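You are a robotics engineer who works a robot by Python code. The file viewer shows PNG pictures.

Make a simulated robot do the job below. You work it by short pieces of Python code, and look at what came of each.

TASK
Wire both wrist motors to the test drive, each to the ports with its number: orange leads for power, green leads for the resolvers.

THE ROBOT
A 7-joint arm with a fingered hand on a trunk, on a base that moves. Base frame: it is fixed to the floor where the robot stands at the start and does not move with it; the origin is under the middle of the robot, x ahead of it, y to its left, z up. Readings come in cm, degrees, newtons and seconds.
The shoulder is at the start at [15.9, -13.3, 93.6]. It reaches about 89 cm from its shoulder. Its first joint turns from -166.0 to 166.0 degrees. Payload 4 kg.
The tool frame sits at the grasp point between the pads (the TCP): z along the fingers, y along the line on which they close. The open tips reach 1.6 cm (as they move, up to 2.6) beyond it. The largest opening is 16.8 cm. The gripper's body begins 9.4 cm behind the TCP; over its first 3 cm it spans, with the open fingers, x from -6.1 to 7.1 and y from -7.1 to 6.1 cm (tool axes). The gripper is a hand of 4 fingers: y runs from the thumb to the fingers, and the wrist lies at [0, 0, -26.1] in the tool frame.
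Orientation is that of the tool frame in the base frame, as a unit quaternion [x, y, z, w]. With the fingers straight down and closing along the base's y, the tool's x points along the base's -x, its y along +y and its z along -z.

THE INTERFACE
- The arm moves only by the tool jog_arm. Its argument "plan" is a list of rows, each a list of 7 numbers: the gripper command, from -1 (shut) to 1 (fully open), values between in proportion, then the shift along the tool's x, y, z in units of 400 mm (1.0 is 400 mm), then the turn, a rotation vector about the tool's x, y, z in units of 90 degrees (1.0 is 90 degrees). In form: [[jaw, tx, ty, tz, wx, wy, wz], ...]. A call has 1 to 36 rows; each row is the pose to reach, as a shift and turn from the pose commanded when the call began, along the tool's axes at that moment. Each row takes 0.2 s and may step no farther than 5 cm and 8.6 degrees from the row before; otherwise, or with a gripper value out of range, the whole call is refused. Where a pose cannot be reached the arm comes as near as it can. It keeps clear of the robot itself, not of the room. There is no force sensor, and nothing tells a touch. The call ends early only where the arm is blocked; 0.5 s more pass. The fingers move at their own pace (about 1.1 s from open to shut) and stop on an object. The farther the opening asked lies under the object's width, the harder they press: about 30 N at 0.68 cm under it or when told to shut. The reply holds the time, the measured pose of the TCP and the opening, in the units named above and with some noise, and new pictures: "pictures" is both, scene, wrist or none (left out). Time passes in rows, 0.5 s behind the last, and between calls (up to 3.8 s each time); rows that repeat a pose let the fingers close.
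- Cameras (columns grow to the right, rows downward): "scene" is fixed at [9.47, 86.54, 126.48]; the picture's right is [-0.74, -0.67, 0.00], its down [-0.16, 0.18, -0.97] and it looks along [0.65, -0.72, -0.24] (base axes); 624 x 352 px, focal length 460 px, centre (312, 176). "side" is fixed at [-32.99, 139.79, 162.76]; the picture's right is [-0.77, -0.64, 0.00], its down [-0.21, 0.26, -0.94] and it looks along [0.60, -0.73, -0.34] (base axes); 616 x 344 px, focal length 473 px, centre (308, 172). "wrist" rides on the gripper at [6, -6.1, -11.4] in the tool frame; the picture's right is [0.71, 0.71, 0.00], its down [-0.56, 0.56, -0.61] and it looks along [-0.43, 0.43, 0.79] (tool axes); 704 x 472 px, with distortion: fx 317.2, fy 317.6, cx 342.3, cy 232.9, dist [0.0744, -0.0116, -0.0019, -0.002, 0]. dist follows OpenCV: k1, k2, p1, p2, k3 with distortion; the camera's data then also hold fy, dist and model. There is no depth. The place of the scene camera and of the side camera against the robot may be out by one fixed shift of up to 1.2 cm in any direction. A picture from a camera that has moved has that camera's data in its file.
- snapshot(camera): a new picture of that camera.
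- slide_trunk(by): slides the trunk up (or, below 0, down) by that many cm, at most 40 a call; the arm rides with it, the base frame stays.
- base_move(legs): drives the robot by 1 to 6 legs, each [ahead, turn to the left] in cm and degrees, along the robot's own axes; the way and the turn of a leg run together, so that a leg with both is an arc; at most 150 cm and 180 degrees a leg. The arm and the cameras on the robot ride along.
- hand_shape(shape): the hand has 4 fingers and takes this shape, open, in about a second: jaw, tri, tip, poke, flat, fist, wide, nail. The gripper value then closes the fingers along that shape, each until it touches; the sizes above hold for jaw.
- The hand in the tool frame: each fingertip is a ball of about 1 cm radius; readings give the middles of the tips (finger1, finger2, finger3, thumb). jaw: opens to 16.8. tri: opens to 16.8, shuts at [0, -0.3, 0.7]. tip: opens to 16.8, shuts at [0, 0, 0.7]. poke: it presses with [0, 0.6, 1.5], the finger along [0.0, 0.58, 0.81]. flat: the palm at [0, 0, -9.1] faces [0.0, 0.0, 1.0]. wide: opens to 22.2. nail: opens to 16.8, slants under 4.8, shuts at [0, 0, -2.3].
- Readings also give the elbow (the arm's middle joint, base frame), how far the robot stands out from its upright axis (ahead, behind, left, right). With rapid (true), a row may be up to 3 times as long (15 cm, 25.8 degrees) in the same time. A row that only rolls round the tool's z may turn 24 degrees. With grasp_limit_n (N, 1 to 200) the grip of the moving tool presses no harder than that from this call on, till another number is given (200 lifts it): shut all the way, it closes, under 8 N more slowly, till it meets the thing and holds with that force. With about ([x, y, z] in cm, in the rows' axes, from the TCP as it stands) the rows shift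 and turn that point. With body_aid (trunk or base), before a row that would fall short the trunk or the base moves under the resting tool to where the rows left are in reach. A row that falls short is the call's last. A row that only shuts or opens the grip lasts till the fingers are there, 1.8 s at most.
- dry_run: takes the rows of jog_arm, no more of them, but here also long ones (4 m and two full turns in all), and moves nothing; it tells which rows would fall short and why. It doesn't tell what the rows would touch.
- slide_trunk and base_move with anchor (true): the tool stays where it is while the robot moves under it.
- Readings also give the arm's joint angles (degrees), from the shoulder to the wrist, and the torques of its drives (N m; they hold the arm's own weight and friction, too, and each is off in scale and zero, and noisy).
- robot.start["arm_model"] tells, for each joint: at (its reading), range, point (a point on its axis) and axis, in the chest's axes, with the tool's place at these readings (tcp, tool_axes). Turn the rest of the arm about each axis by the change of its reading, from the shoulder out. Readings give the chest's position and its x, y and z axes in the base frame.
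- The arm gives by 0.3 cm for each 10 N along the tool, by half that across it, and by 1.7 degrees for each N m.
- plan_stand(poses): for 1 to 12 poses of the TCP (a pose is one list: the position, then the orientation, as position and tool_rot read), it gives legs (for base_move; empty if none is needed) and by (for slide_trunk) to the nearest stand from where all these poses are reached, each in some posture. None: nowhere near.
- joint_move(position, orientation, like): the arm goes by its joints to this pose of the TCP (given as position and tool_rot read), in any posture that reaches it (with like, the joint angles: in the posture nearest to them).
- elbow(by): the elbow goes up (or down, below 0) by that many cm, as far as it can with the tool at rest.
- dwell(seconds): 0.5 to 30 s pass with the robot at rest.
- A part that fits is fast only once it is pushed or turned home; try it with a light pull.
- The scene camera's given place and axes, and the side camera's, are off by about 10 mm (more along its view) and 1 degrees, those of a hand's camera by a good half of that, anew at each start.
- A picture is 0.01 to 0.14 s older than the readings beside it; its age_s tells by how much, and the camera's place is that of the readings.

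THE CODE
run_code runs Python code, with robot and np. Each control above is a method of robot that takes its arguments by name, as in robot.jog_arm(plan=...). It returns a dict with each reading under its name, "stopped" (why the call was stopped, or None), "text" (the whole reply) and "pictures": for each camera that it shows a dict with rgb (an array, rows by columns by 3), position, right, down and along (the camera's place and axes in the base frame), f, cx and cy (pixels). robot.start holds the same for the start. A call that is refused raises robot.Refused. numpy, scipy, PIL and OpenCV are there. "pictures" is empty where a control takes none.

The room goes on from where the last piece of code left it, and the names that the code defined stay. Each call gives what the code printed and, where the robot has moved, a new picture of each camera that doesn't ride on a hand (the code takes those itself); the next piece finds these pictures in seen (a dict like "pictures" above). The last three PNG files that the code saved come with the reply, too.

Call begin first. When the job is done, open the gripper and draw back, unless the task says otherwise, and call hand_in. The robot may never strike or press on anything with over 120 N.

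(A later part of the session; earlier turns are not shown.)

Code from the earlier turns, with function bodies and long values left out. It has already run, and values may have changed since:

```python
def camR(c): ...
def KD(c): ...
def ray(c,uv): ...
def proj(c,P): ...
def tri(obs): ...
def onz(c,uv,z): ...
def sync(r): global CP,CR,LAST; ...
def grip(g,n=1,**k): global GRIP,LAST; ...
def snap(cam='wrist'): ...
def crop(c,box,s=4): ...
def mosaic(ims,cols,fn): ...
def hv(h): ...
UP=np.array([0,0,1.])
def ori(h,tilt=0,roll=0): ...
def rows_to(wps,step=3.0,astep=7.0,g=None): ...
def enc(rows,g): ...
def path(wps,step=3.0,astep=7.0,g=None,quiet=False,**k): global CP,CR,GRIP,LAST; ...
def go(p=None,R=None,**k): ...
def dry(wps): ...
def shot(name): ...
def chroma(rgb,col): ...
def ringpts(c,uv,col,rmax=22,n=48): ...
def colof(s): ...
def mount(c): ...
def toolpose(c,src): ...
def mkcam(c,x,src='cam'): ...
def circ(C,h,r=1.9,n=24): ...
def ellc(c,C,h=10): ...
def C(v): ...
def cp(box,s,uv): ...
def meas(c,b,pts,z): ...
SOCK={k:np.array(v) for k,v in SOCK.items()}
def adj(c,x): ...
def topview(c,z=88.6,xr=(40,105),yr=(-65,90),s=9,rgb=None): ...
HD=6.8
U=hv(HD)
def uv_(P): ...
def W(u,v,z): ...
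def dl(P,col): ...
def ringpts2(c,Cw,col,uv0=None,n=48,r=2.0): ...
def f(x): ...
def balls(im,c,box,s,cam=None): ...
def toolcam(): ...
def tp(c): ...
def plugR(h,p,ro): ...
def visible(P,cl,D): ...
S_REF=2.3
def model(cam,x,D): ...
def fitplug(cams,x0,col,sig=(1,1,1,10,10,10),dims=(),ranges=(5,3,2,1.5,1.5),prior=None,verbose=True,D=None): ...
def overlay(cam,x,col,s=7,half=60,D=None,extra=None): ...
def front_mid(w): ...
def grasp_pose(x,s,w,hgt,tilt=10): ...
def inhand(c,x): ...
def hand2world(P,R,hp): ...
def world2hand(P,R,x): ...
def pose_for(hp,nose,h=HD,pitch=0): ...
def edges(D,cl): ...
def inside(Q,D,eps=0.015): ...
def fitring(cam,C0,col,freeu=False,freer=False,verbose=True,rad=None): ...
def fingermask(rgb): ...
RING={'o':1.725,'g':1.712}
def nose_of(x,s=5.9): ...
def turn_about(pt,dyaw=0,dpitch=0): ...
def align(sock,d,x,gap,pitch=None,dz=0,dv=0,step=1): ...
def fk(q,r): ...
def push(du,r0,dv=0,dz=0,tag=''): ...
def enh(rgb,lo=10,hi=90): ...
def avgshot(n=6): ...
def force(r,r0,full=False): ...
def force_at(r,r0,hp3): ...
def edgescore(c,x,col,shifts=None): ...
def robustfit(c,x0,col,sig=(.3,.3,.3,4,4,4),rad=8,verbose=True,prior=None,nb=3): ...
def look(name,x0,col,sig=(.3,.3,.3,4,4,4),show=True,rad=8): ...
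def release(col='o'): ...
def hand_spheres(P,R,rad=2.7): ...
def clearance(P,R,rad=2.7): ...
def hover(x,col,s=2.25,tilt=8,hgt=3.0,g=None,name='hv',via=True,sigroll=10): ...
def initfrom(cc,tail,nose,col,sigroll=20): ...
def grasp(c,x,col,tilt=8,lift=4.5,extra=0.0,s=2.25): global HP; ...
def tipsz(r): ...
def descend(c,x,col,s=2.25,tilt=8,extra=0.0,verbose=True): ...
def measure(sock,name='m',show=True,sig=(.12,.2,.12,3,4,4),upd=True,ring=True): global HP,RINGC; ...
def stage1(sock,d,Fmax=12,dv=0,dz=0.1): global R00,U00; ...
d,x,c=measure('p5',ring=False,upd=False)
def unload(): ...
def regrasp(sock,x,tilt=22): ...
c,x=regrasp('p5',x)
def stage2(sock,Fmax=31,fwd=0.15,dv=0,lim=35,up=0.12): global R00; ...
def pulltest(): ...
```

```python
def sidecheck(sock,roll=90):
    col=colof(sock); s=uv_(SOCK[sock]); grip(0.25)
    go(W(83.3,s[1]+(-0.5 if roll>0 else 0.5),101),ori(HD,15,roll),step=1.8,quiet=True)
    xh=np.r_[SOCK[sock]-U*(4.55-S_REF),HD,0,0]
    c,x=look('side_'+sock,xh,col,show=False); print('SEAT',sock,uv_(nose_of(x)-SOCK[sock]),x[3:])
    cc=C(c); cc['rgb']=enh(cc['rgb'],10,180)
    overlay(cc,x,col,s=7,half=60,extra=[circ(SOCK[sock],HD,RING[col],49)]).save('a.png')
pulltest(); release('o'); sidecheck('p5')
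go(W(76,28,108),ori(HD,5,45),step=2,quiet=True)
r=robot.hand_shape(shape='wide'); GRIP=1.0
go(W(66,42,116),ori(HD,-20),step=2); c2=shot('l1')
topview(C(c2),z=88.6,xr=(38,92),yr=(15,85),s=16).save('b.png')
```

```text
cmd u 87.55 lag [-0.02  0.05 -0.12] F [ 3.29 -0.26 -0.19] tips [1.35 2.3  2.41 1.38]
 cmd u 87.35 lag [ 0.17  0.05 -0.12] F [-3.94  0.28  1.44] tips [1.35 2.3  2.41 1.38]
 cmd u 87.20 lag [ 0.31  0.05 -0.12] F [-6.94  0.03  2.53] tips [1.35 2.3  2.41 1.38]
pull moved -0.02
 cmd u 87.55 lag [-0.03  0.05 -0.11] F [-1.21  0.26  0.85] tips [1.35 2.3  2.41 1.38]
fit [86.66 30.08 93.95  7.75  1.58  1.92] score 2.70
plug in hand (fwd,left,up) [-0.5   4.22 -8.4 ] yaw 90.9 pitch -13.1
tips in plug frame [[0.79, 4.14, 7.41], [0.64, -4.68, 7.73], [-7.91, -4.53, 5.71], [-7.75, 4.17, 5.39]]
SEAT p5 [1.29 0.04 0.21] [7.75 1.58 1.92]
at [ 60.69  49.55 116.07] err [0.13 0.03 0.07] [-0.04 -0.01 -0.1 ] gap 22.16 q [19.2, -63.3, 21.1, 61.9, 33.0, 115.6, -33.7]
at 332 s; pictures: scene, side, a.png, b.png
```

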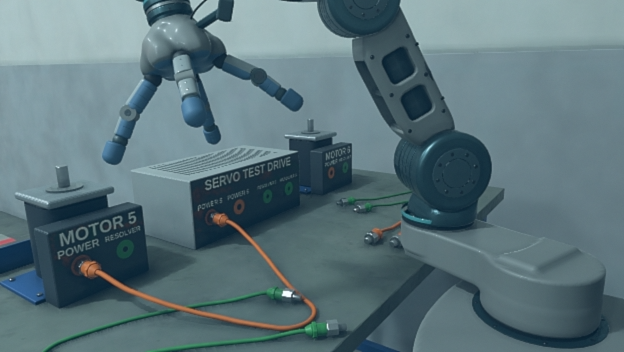

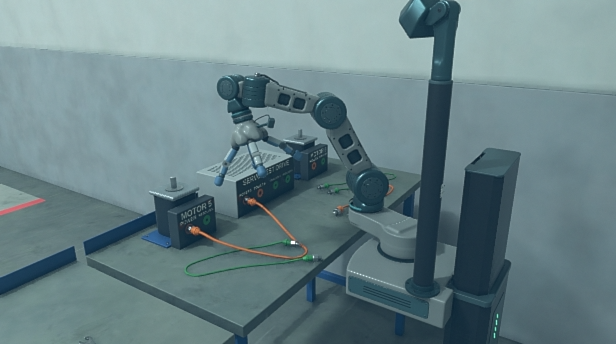

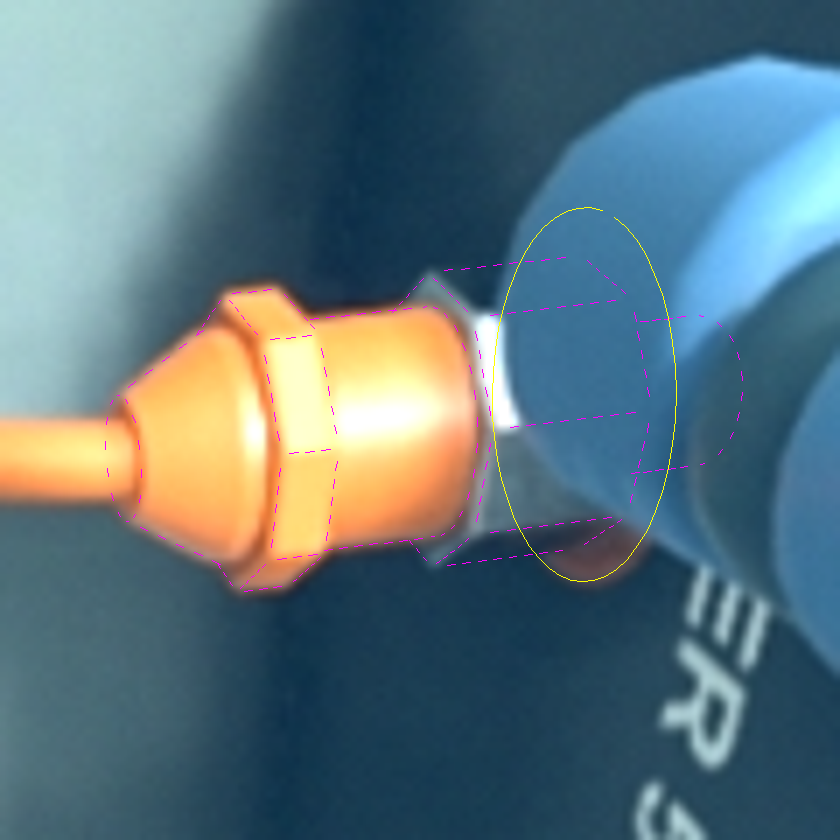

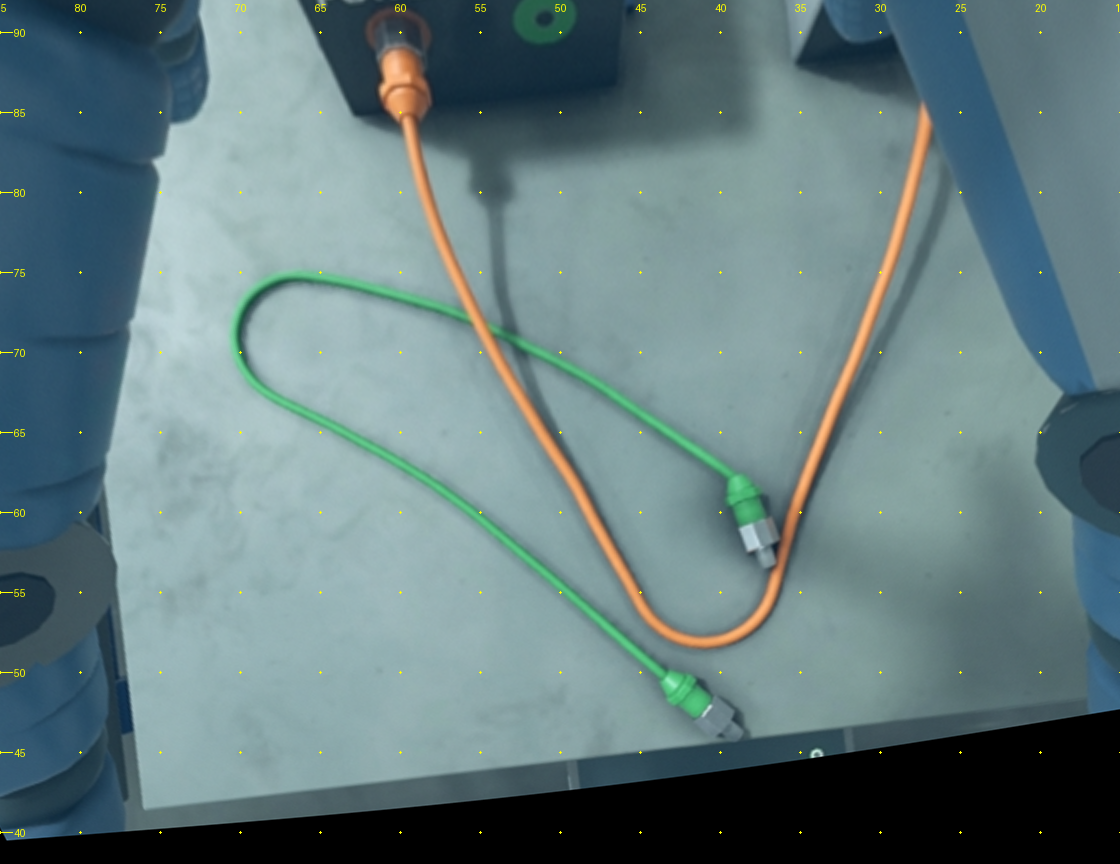

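```python
cc=C('l1')
def w2p(cc,x,y,z=88.6): return proj(cc,[x,y,z])[0]
xN=initfrom(cc,w2p(cc,49.9,43.5),w2p(cc,46,38.8),'g'); xF=initfrom(cc,w2p(cc,62.2,39),w2p(cc,56.6,37),'g')
r=robot.hand_shape(shape='jaw'); grip(-0.45)
def tcp_at(x,s,z,tilt=0):
    R=ori(x[3],tilt); P=x[:3]+hv(x[3])*(s-S_REF); P[2]=z; return P,R
p,R=tcp_at(xN,3.95,96)
wps=[(W(62,38,108),ori(-60,0)),(np.r_[p[:2],103],R),(p,R)]
print(dry(wps))
path(wps,step=2)
c,xN=look('n1',xN,'g',sig=(.4,.4,.1,5,2,10),rad=12); print(uv_(xN))
crop(c,(150,0,550,350),3).save('b.png')
```

```text
init [52.95 35.71 88.92] [-129.03    3.14   -0.92] score 2.76
init [64.12 30.95 89.02] [-159.49    0.66   -0.78] score 3.16
would fall short: row 2, 3 (row 2: the arm would meet the robot's body; short by 7.3 cm and 43.0 degrees; another posture of the arm reaches the last pose; with body_aid the robot looks for a place from which the rows are in reach)
fingertips at the last pose, as now bent (base frame): [[50.5, 40.7, 95.3], [47.7, 37.2, 95.3], [44.1, 40.1, 95.4], [47.0, 43.6, 95.3]]
!! STOP None [ 6.13  2.94 10.24] [ 0.12  0.01 43.47]
t: 341.2
position: [53.44, 43.39, 106.24]
tool_rot: [0.908, 0.418, 0.0, -0.001]
finger_gap: 4.48
shape: jaw
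fingertips: [[3.19, 0.06, 0.66], [0.01, 3.3, 0.7], [-3.36, -0.04, 0.68], [0.04, -3.27, 0.79]]
joint angles: [-132.5, 120.3, 37.3, 52.7, 83.2, 90.2, -24.4]
joint torques: [-0.22, 1.09, -10.38, -4.67, 0.17, 0.07, -0.09]
elbow: [30.07, 43.45, 128.77]
out of reach, approached as far as the arm can: row 14 (row 14: the arm would meet the robot's body; short by 0.4 cm and 2.0 degrees)
joints allow a turn about the tool's z of: [190.0, 0.0]
trunk travel left (down, up): [-58.8, 0.2]
robot x, y, heading: [18.74, 26.01, 6.0]
stands out: [42.7, 26.3, 26.7, 26.7]
chest position: [18.87, 26.07, 109.98]
chest axes: [[0.9945, 0.1052, 0.0001], [-0.1052, 0.9945, -0.0001], [-0.0001, 0.0001, 1.0]]
Traceback (most recent call last):
  File "code56", line 11, in <module>
    path(wps,step=2)
    ~~~~^^^^^^^^^^^^
  File "code4", line 33, in path
    print('!! STOP',r['stopped'],e,ea); print(r['text']); sync(r); raise RuntimeError('stopped')
                                                                   ^^^^^^^^^^^^^^^^^^^^^^^^^^^^^
RuntimeError: stopped
at 341 s; pictures: scene, side
```

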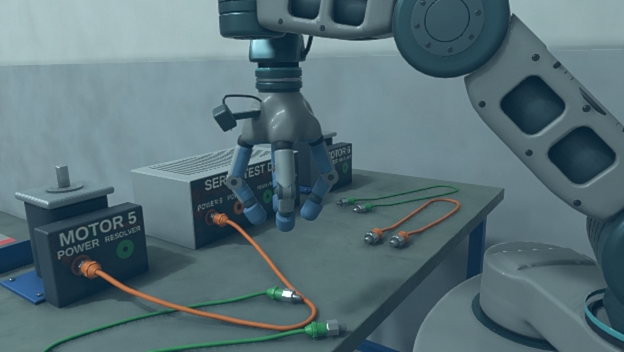

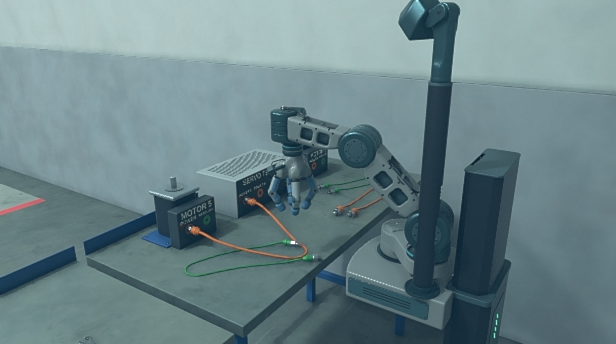

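```python
def safe_path(wps,**k):
    rows=rows_to(wps,step=4.5,astep=8.4)
    if len(rows)>36: rows=rows[::int(np.ceil(len(rows)/35))]+[rows[-1]]
    t=robot.dry_run(plan=enc(rows,GRIP))['text']
    if not t.startswith('every'): print(t); raise RuntimeError('dry run')
    return path(wps,**k)
safe_path([(CP+UP*8,CR)],step=2)
r=robot.base_move(legs=[[-13,0]]); sync(r); print(r['position'],r['robot x, y, heading'],r['stopped'])
r=robot.joint_move(position=list(W(57,34,114)),orientation=list(ori(-100,0).as_quat()),like=[20,-45,-10,105,0,85,70]); sync(r); print(r['text'])
```

```text
at [ 53.54  43.39 114.09] err [ 0.1   0.   -0.15] [-0.   -0.    0.21] gap 4.48 q [-88.2, 82.0, 0.5, 89.4, 55.0, 90.2, -2.4]
[40.76, 42.09, 114.17] [6.18, 24.51, 6.1] None
t: 347.4
position: [52.52, 40.53, 113.97]
tool_rot: [0.954, 0.299, 0.001, 0.001]
finger_gap: 4.48
shape: jaw
fingertips: [[3.19, 0.06, 0.66], [0.01, 3.3, 0.7], [-3.36, -0.04, 0.68], [0.04, -3.27, 0.79]]
joint angles: [1.9, -28.3, -9.7, 100.5, 7.2, 89.1, 80.4]
joint torques: [-0.32, 1.17, -4.44, -5.57, 0.11, -0.04, -0.07]
elbow: [27.76, 26.03, 137.08]
trunk travel left (down, up): [-58.8, 0.2]
robot x, y, heading: [6.2, 24.51, 6.0]
stands out: [55.4, 26.2, 26.7, 26.7]
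chest position: [6.1, 24.65, 110.31]
chest axes: [[0.9944, 0.1053, 0.0], [-0.1053, 0.9944, -0.0003], [-0.0001, 0.0003, 1.0]]
at 347 s; pictures: scene, side
```

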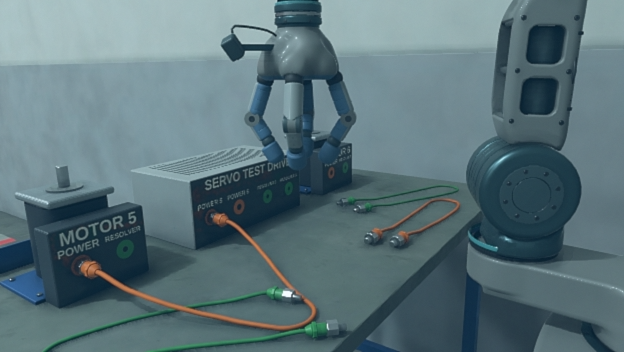

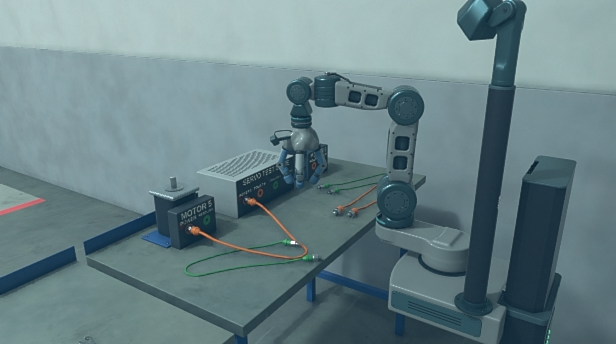

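```python
p,R=tcp_at(xN,3.95,94)
safe_path([(np.r_[p[:2],103],R),(p,R)],step=2)
c,xN=look('n1',xN,'g',sig=(.4,.4,.1,5,2,10),rad=12); print(uv_(xN))
crop(c,(150,0,550,350),3).save('b.png')
```

```text
at [47.28 40.39 94.01] err [-0.03 -0.06  0.01] [-0.24  0.22  0.11] gap 4.48 q [-3.4, -23.8, -9.3, 142.2, 0.1, 47.5, 117.2]
fit [  48.51   41.6    89.   -129.48    2.53   -1.07] score 3.25
plug in hand (fwd,left,up) [-1.73  0.15 -4.88] yaw -0.4 pitch 2.3
tips in plug frame [[1.96, 2.07, 4.27], [6.5, 2.16, 4.05], [6.56, -2.59, 3.99], [1.87, -2.51, 4.07]]
[53.1  35.57 89.  ]
at 351 s; pictures: scene, side, a.png, b.png
```

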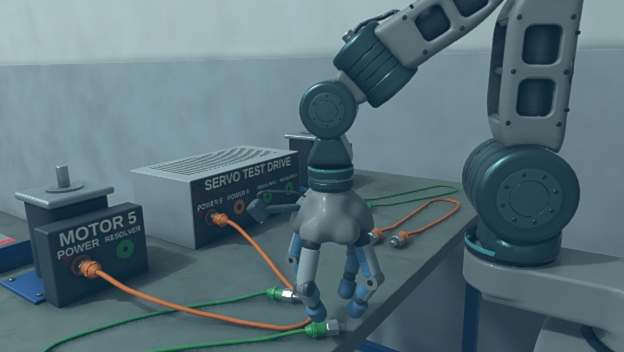

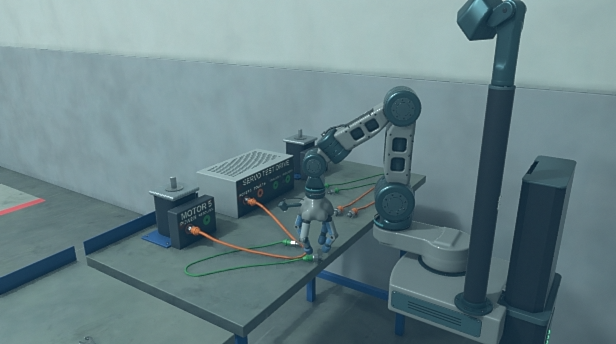

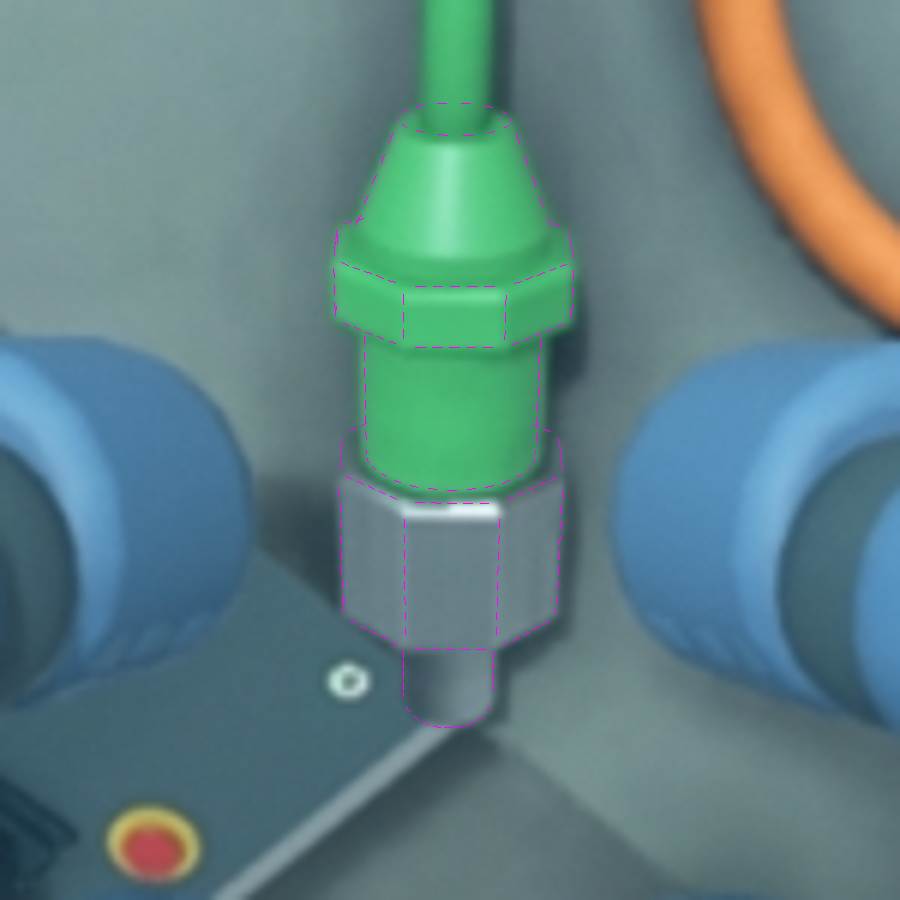

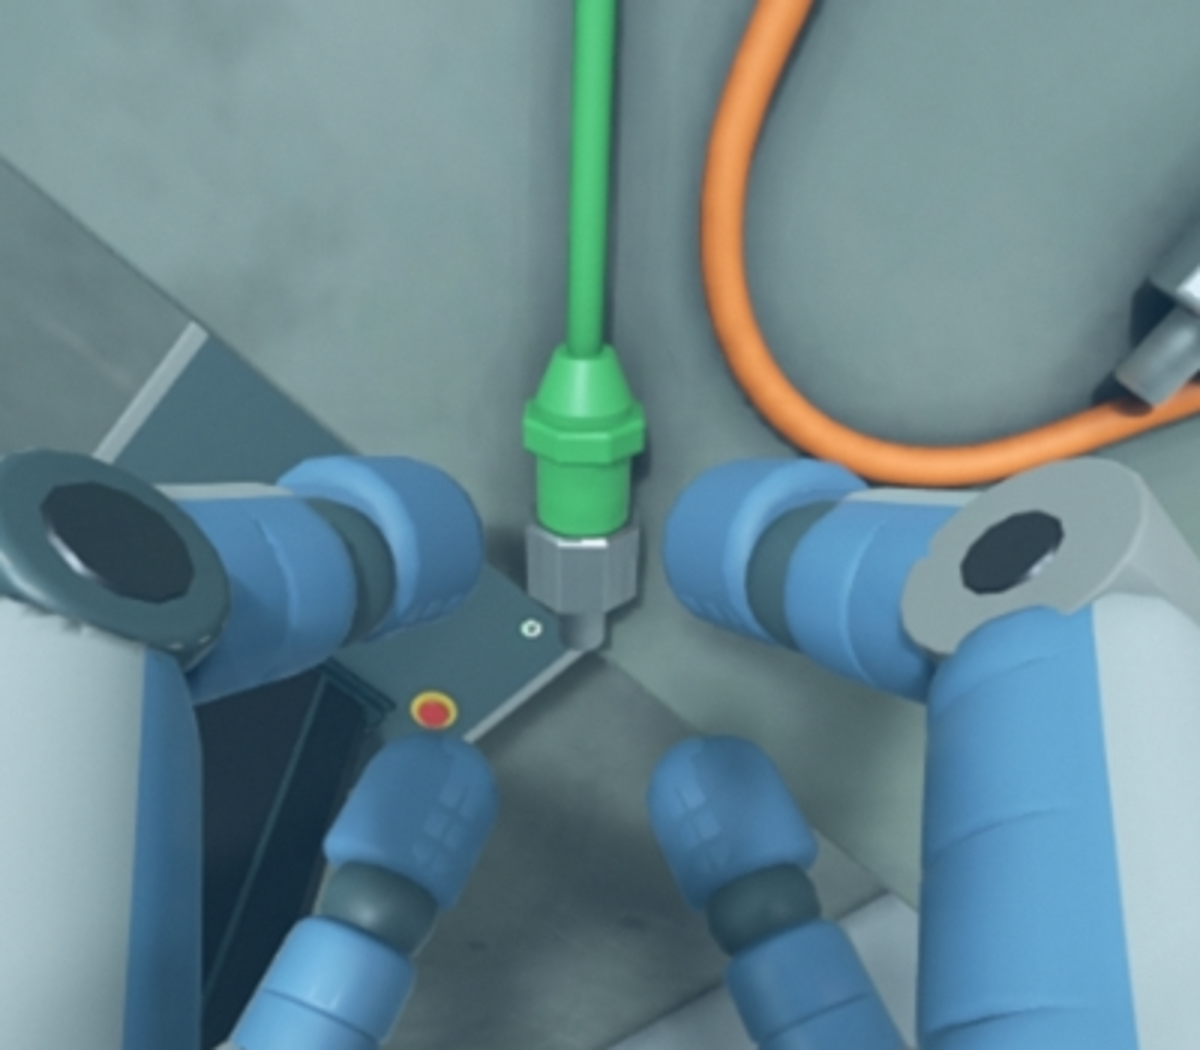

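```python
def touchdown(p,R,verbose=True,zmin=88.9):
    "go to p (about 4 mm over touch), then step down to a light touch"
    go(p+UP*0.5,R,step=1,quiet=True); r0=go(p,R,step=.5,quiet=True)
    for i in range(8):
        r=go(CP-UP*0.12,quiet=True); F=force(r,r0)
        if verbose: print('F',F,'tips z',tipsz(r))
        if F[2]<-1.3 or tipsz(r).min()<zmin: break
    return r
off=tp(c)[0]-CP
p,R=tcp_at(xN,3.95,89.65+0.68)
touchdown(p-off,R)
c,xN=look('n2',xN,'g',show=False); im1=c['im']
grip(-0.63,1,grasp_limit_n=8); r=grip(-1,3,grasp_limit_n=12); print(r['finger_gap'],r['fingertips'])
go(CP+UP*0.7,step=.4)
c=shot('n3'); mosaic([im1,crop(c,(267,110,417,260),6)],2,'a.png')
```

```text
F [-0.05  0.04 -0.18] tips z [89.61 89.58 89.59 89.47]
F [-0.07 -0.01 -0.16] tips z [89.51 89.48 89.49 89.37]
F [-0.07  0.02 -0.09] tips z [89.4  89.37 89.38 89.26]
F [-0.08 -0.06 -0.24] tips z [89.23 89.2  89.21 89.09]
F [-0.08  0.03 -0.21] tips z [89.2  89.17 89.18 89.06]
F [-0.14 -0.58  0.07] tips z [89.19 89.16 89.19 89.07]
F [-0.09 -0.43 -2.75] tips z [89.19 89.15 89.17 89.06]
fit [  48.55   41.6    89.03 -129.48    1.71   -0.37] score 3.22
plug in hand (fwd,left,up) [-1.68  0.03 -0.73] yaw -0.2 pitch 1.7
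tips in plug frame [[1.71, 2.25, 0.12], [6.15, 2.25, -0.07], [6.34, -2.42, -0.09], [1.65, -2.31, -0.06]]
3.3 [[2.22, 0.08, 0.53], [0.02, 1.92, 0.36], [-2.0, -0.04, 0.33], [0.03, -2.25, 0.48]]
at [47.57 40.33 90.34] err [ 0.13 -0.08  0.04] [-0.11 -0.01  0.21] gap 3.3 q [-3.9, -22.8, -2.7, 144.8, 0.0, 38.0, 117.0]
at 359 s; pictures: scene, side, a.png
```

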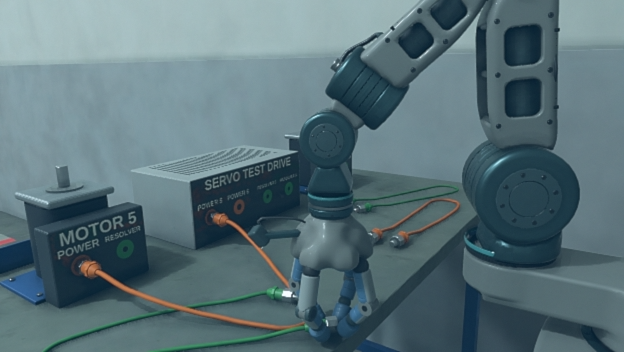

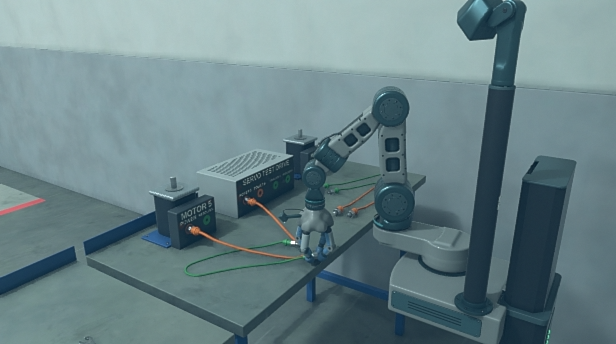

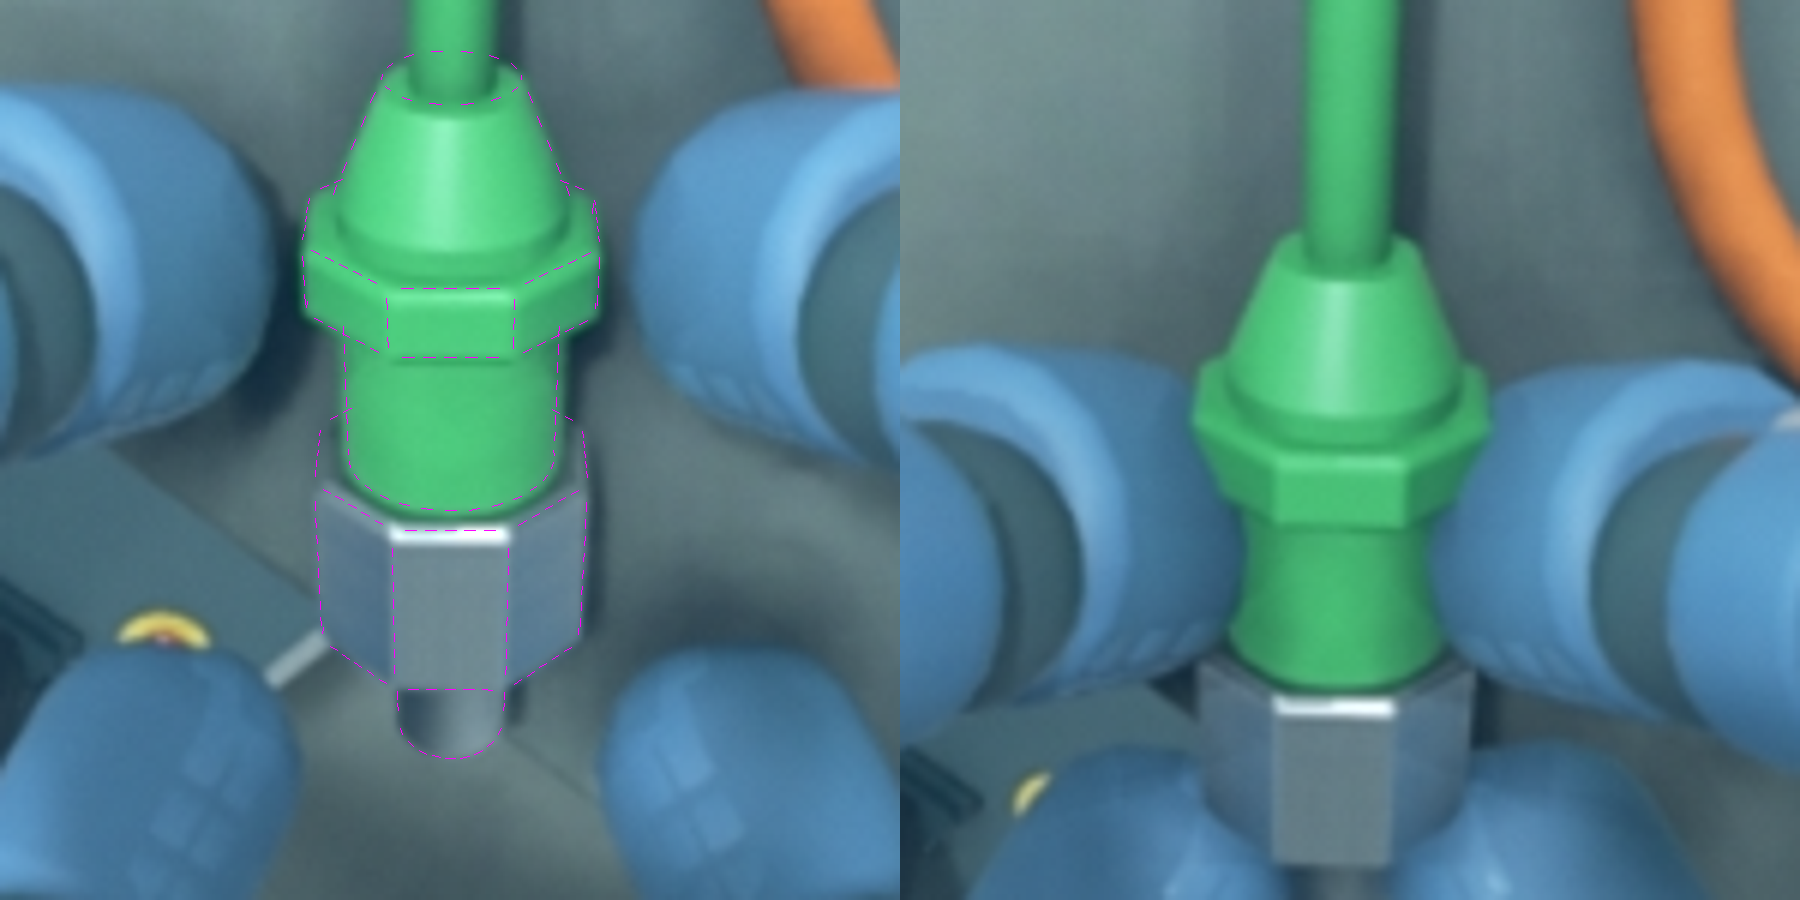

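```python
zc=CP[2]-0.2
safe_path([(W(52.5,29,zc),ori(-105,0)),(W(54.5,23,zc),ori(-80,0))],step=.8,astep=3)
crop(snap('side'),(170,200,350,300),8).save('a.png')
```

```text
at [51.45 29.39 90.02] err [ 0.06  0.1  -0.08] [0.25 0.26 0.03] gap 3.29 q [29.6, -47.0, 4.6, 136.5, -0.4, 38.9, 58.8]
at 363 s; pictures: scene, side, a.png
```

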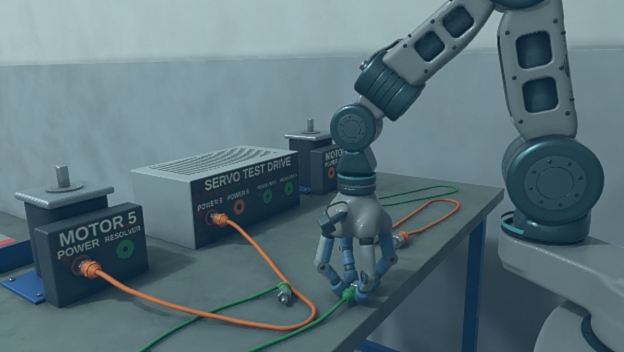

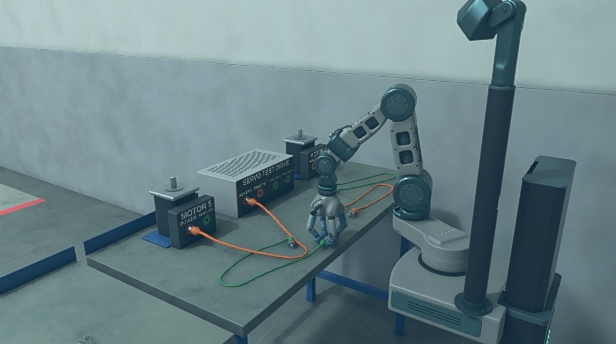

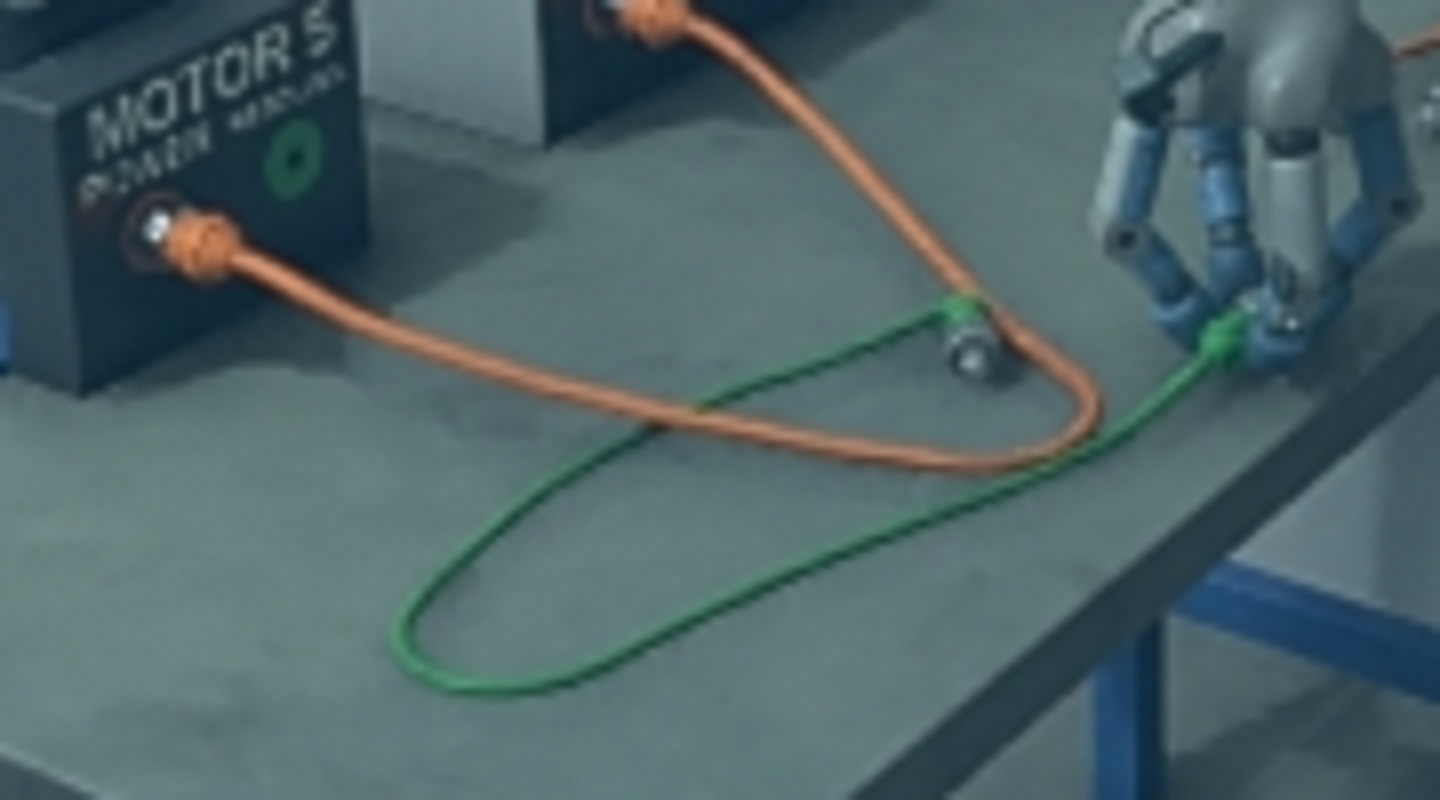

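```python
safe_path([(W(56,22.5,zc),ori(-70,0)),(W(56,22.5,zc-0.4),ori(-70,0))],step=.5,astep=3)
grip(-0.48,2); go(CP+UP*5,step=1.2)
grip(0.3)
safe_path([(W(66,38,106),ori(-50,0))],step=2)
c=shot('n4'); topview(C(c),z=88.7,xr=(40,80),yr=(20,70),s=24).save('a.png')
```

```text
at [52.93 29.02 89.77] err [-0.01  0.05  0.07] [ 0.33  0.34 -0.16] gap 3.29 q [30.7, -46.7, 8.1, 132.9, -0.4, 39.2, 47.4]
at [52.9  29.03 94.66] err [-0.04  0.06 -0.04] [ 0.29  0.18 -0.07] gap 4.51 q [30.5, -46.4, 0.5, 129.9, -0.5, 49.8, 47.4]
at [ 61.15  45.71 106.16] err [0.11 0.16 0.16] [-0.06  0.41 -0.03] gap 10.86 q [10.5, -37.9, 15.5, 86.9, -0.4, 78.0, 38.8]
at 371 s; pictures: scene, side, a.png
```

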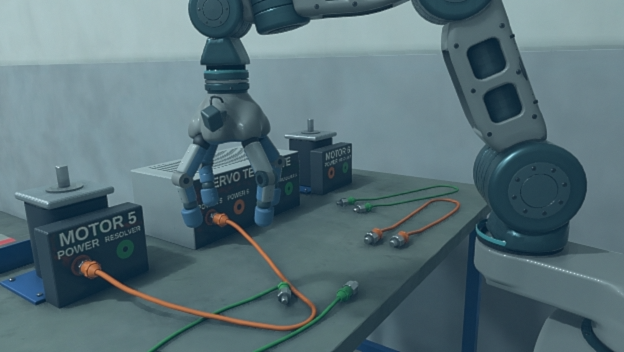

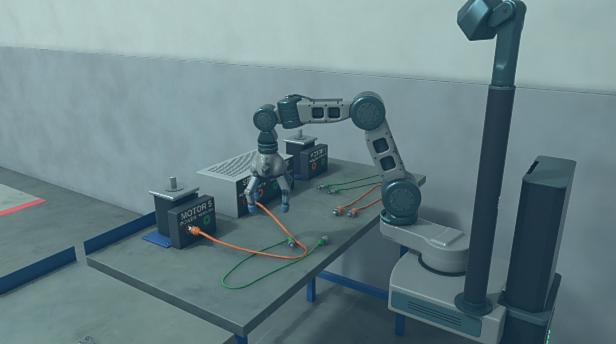

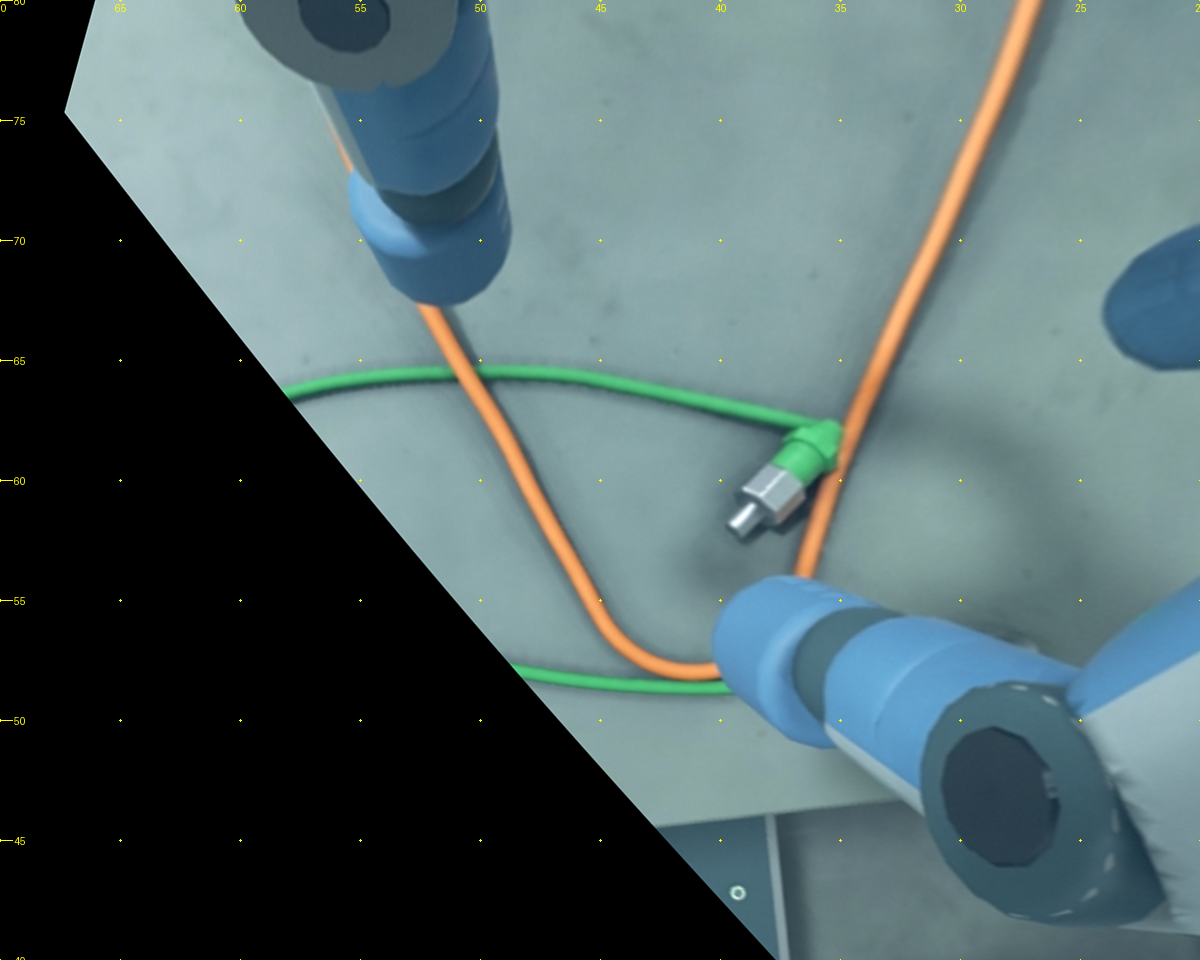

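```python
cc=C('n4'); xF=initfrom(cc,w2p(cc,62.2,35.3,88.7),w2p(cc,58,39.4,88.7),'g')
grip(-0.47)
def nosepose(x,s,hgt,tilt=-12,w=1.95):
    R=ori(x[3]-180,tilt); P=x[:3]+hv(x[3])*(s-S_REF); P[2]=hgt
    return P-R.apply(front_mid(w)),R
p,R=nosepose(xF,5.6,93)
safe_path([(np.r_[p[:2],100],R),(p,R)],step=1.5)
c,xF=look('n5',xF,'g',sig=(.4,.4,.1,5,2,10),rad=12); print(uv_(xF))
crop(c,(170,30,520,380),3).save('b.png')
```

```text
init [64.41 29.65 88.93] [136.52  -1.9   -0.64] score 3.38
at [56.96 40.62 94.18] err [0.19 0.07 0.11] [0.16 0.08 0.1 ] gap 4.39 q [23.9, -40.7, 20.0, 107.4, -20.1, 55.9, 37.5]
fit [ 60.44  37.18  89.07 135.8   -1.88   1.49] score 3.25
plug in hand (fwd,left,up) [ 5.93 -0.21 -3.86] yaw 179.1 pitch -14.0
tips in plug frame [[9.45, -2.13, 5.17], [5.12, -2.25, 3.99], [4.98, 2.24, 3.93], [9.36, 2.25, 4.94]]
[64.42 29.76 89.07]
at 375 s; pictures: scene, side, a.png, b.png
```

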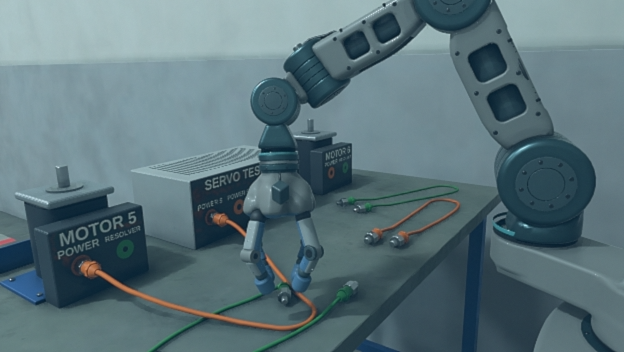

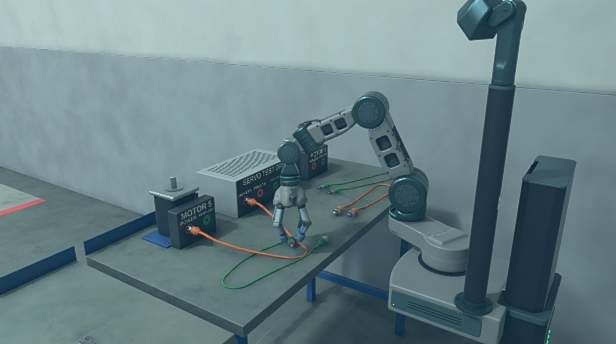

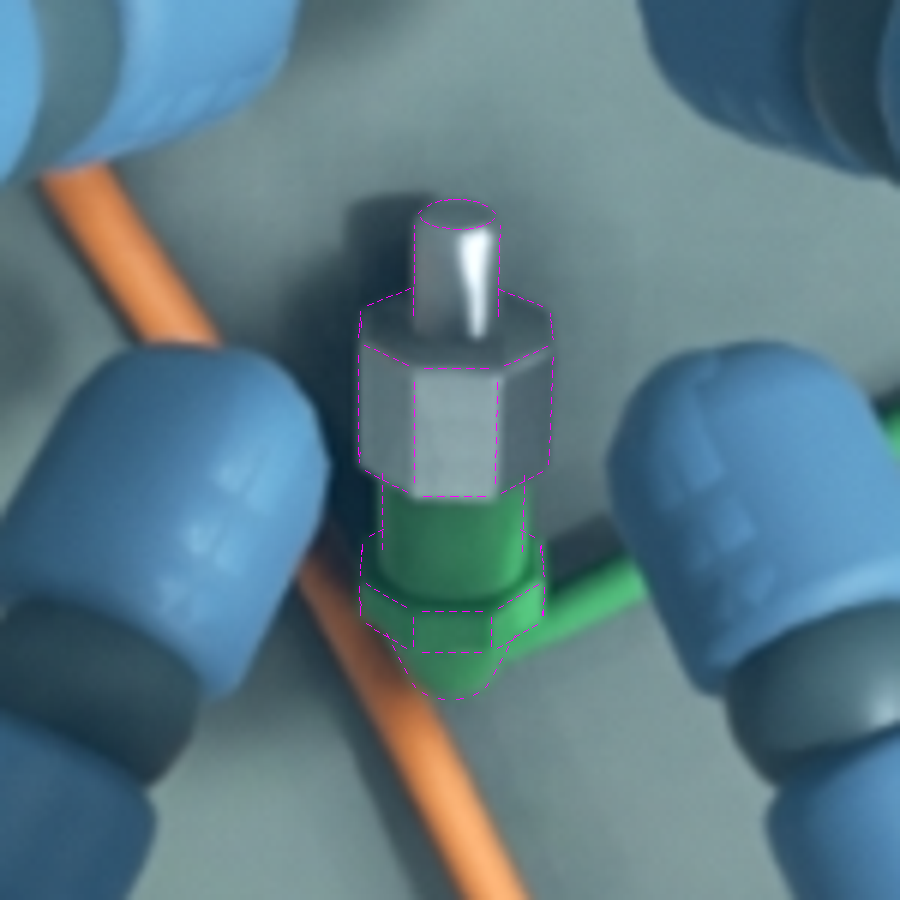

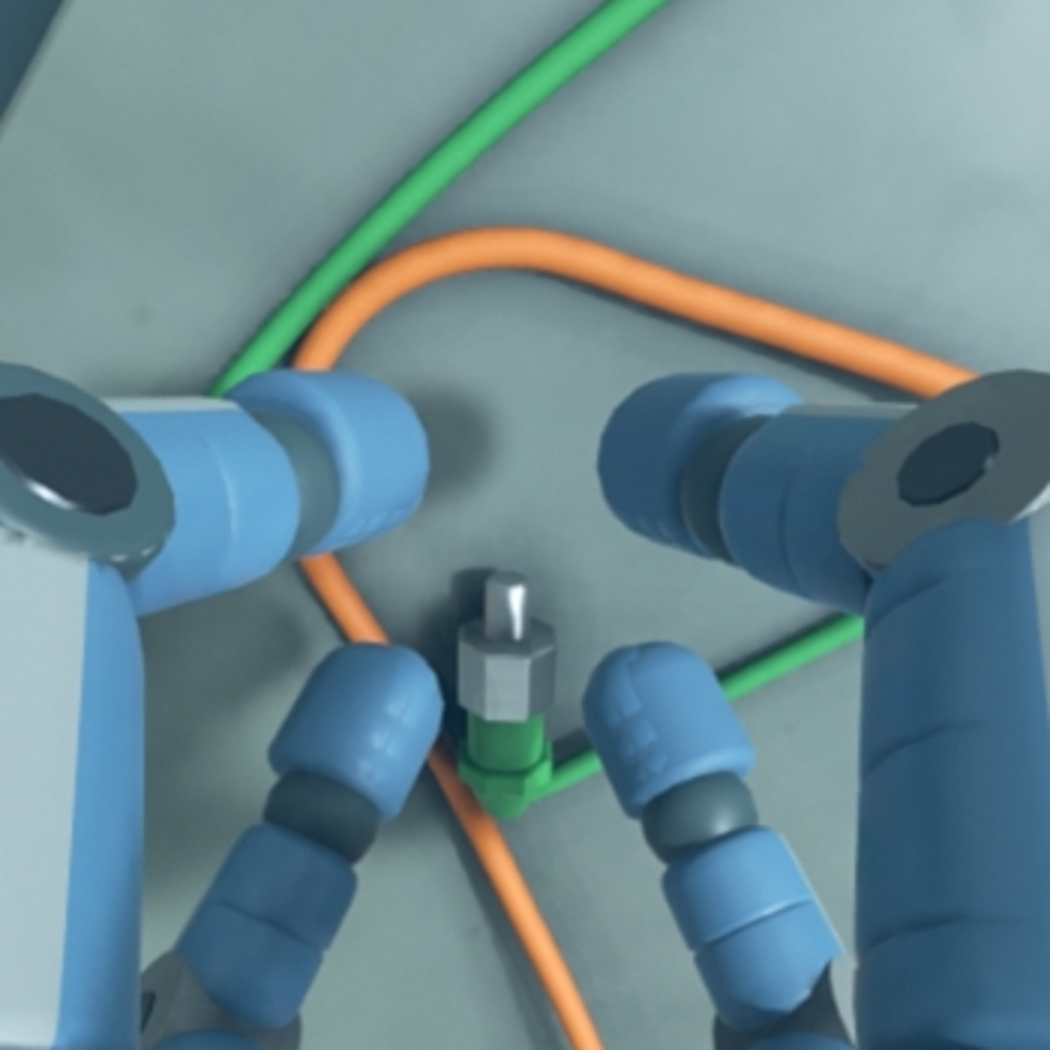

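```python
off=tp(c)[0]-CP
p,R=nosepose(xF,6.3,89.6)
touchdown(p-off,R)
go(CP+UP*0.2,quiet=True)
p2,_=nosepose(xF,3.85,89.6)
go(CP+(p2-p),step=.5)
c,xF=look('n6',xF,'g',sig=(.4,.4,.1,5,2,10),rad=12); im1=c['im']
r=grip(-0.65,3,grasp_limit_n=10); print(r['finger_gap'],r['fingertips'])
go(CP+UP*1.2,step=.4)
c=shot('n7'); mosaic([im1,crop(c,(267,140,417,290),6)],2,'a.png')
```

```text
F [-0.   -0.07 -0.45] tips z [90.37 89.35 89.41 90.27]
F [ 0.03 -0.07 -0.46] tips z [90.3  89.27 89.32 90.19]
F [ 0.1   0.03 -0.27] tips z [90.11 89.08 89.13 90.  ]
F [ 0.12 -0.26 -1.33] tips z [90.07 89.04 89.12 89.96]
at [57.87 39.34 90.4 ] err [-0.    0.05  0.03] [0.12 0.12 0.34] gap 4.42 q [24.8, -39.9, 25.1, 108.3, -17.5, 50.4, 33.2]
fit [ 60.44  37.28  89.05 135.58  -1.04   1.55] score 3.28
plug in hand (fwd,left,up) [ 3.52  0.09 -0.5 ] yaw 179.4 pitch -13.2
tips in plug frame [[7.92, -1.99, 1.23], [3.57, -2.19, 0.14], [3.55, 2.31, 0.05], [7.86, 2.39, 1.01]]
3.23 [[1.18, -0.04, 0.14], [-0.04, 2.49, 0.59], [-2.37, 0.01, 0.54], [0.03, -1.71, 0.31]]
at [57.81 39.39 91.63] err [-0.06  0.1   0.06] [0.12 0.12 0.34] gap 3.23 q [24.6, -39.6, 23.5, 107.9, -18.2, 52.3, 34.0]
at 384 s; pictures: scene, side, a.png
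```

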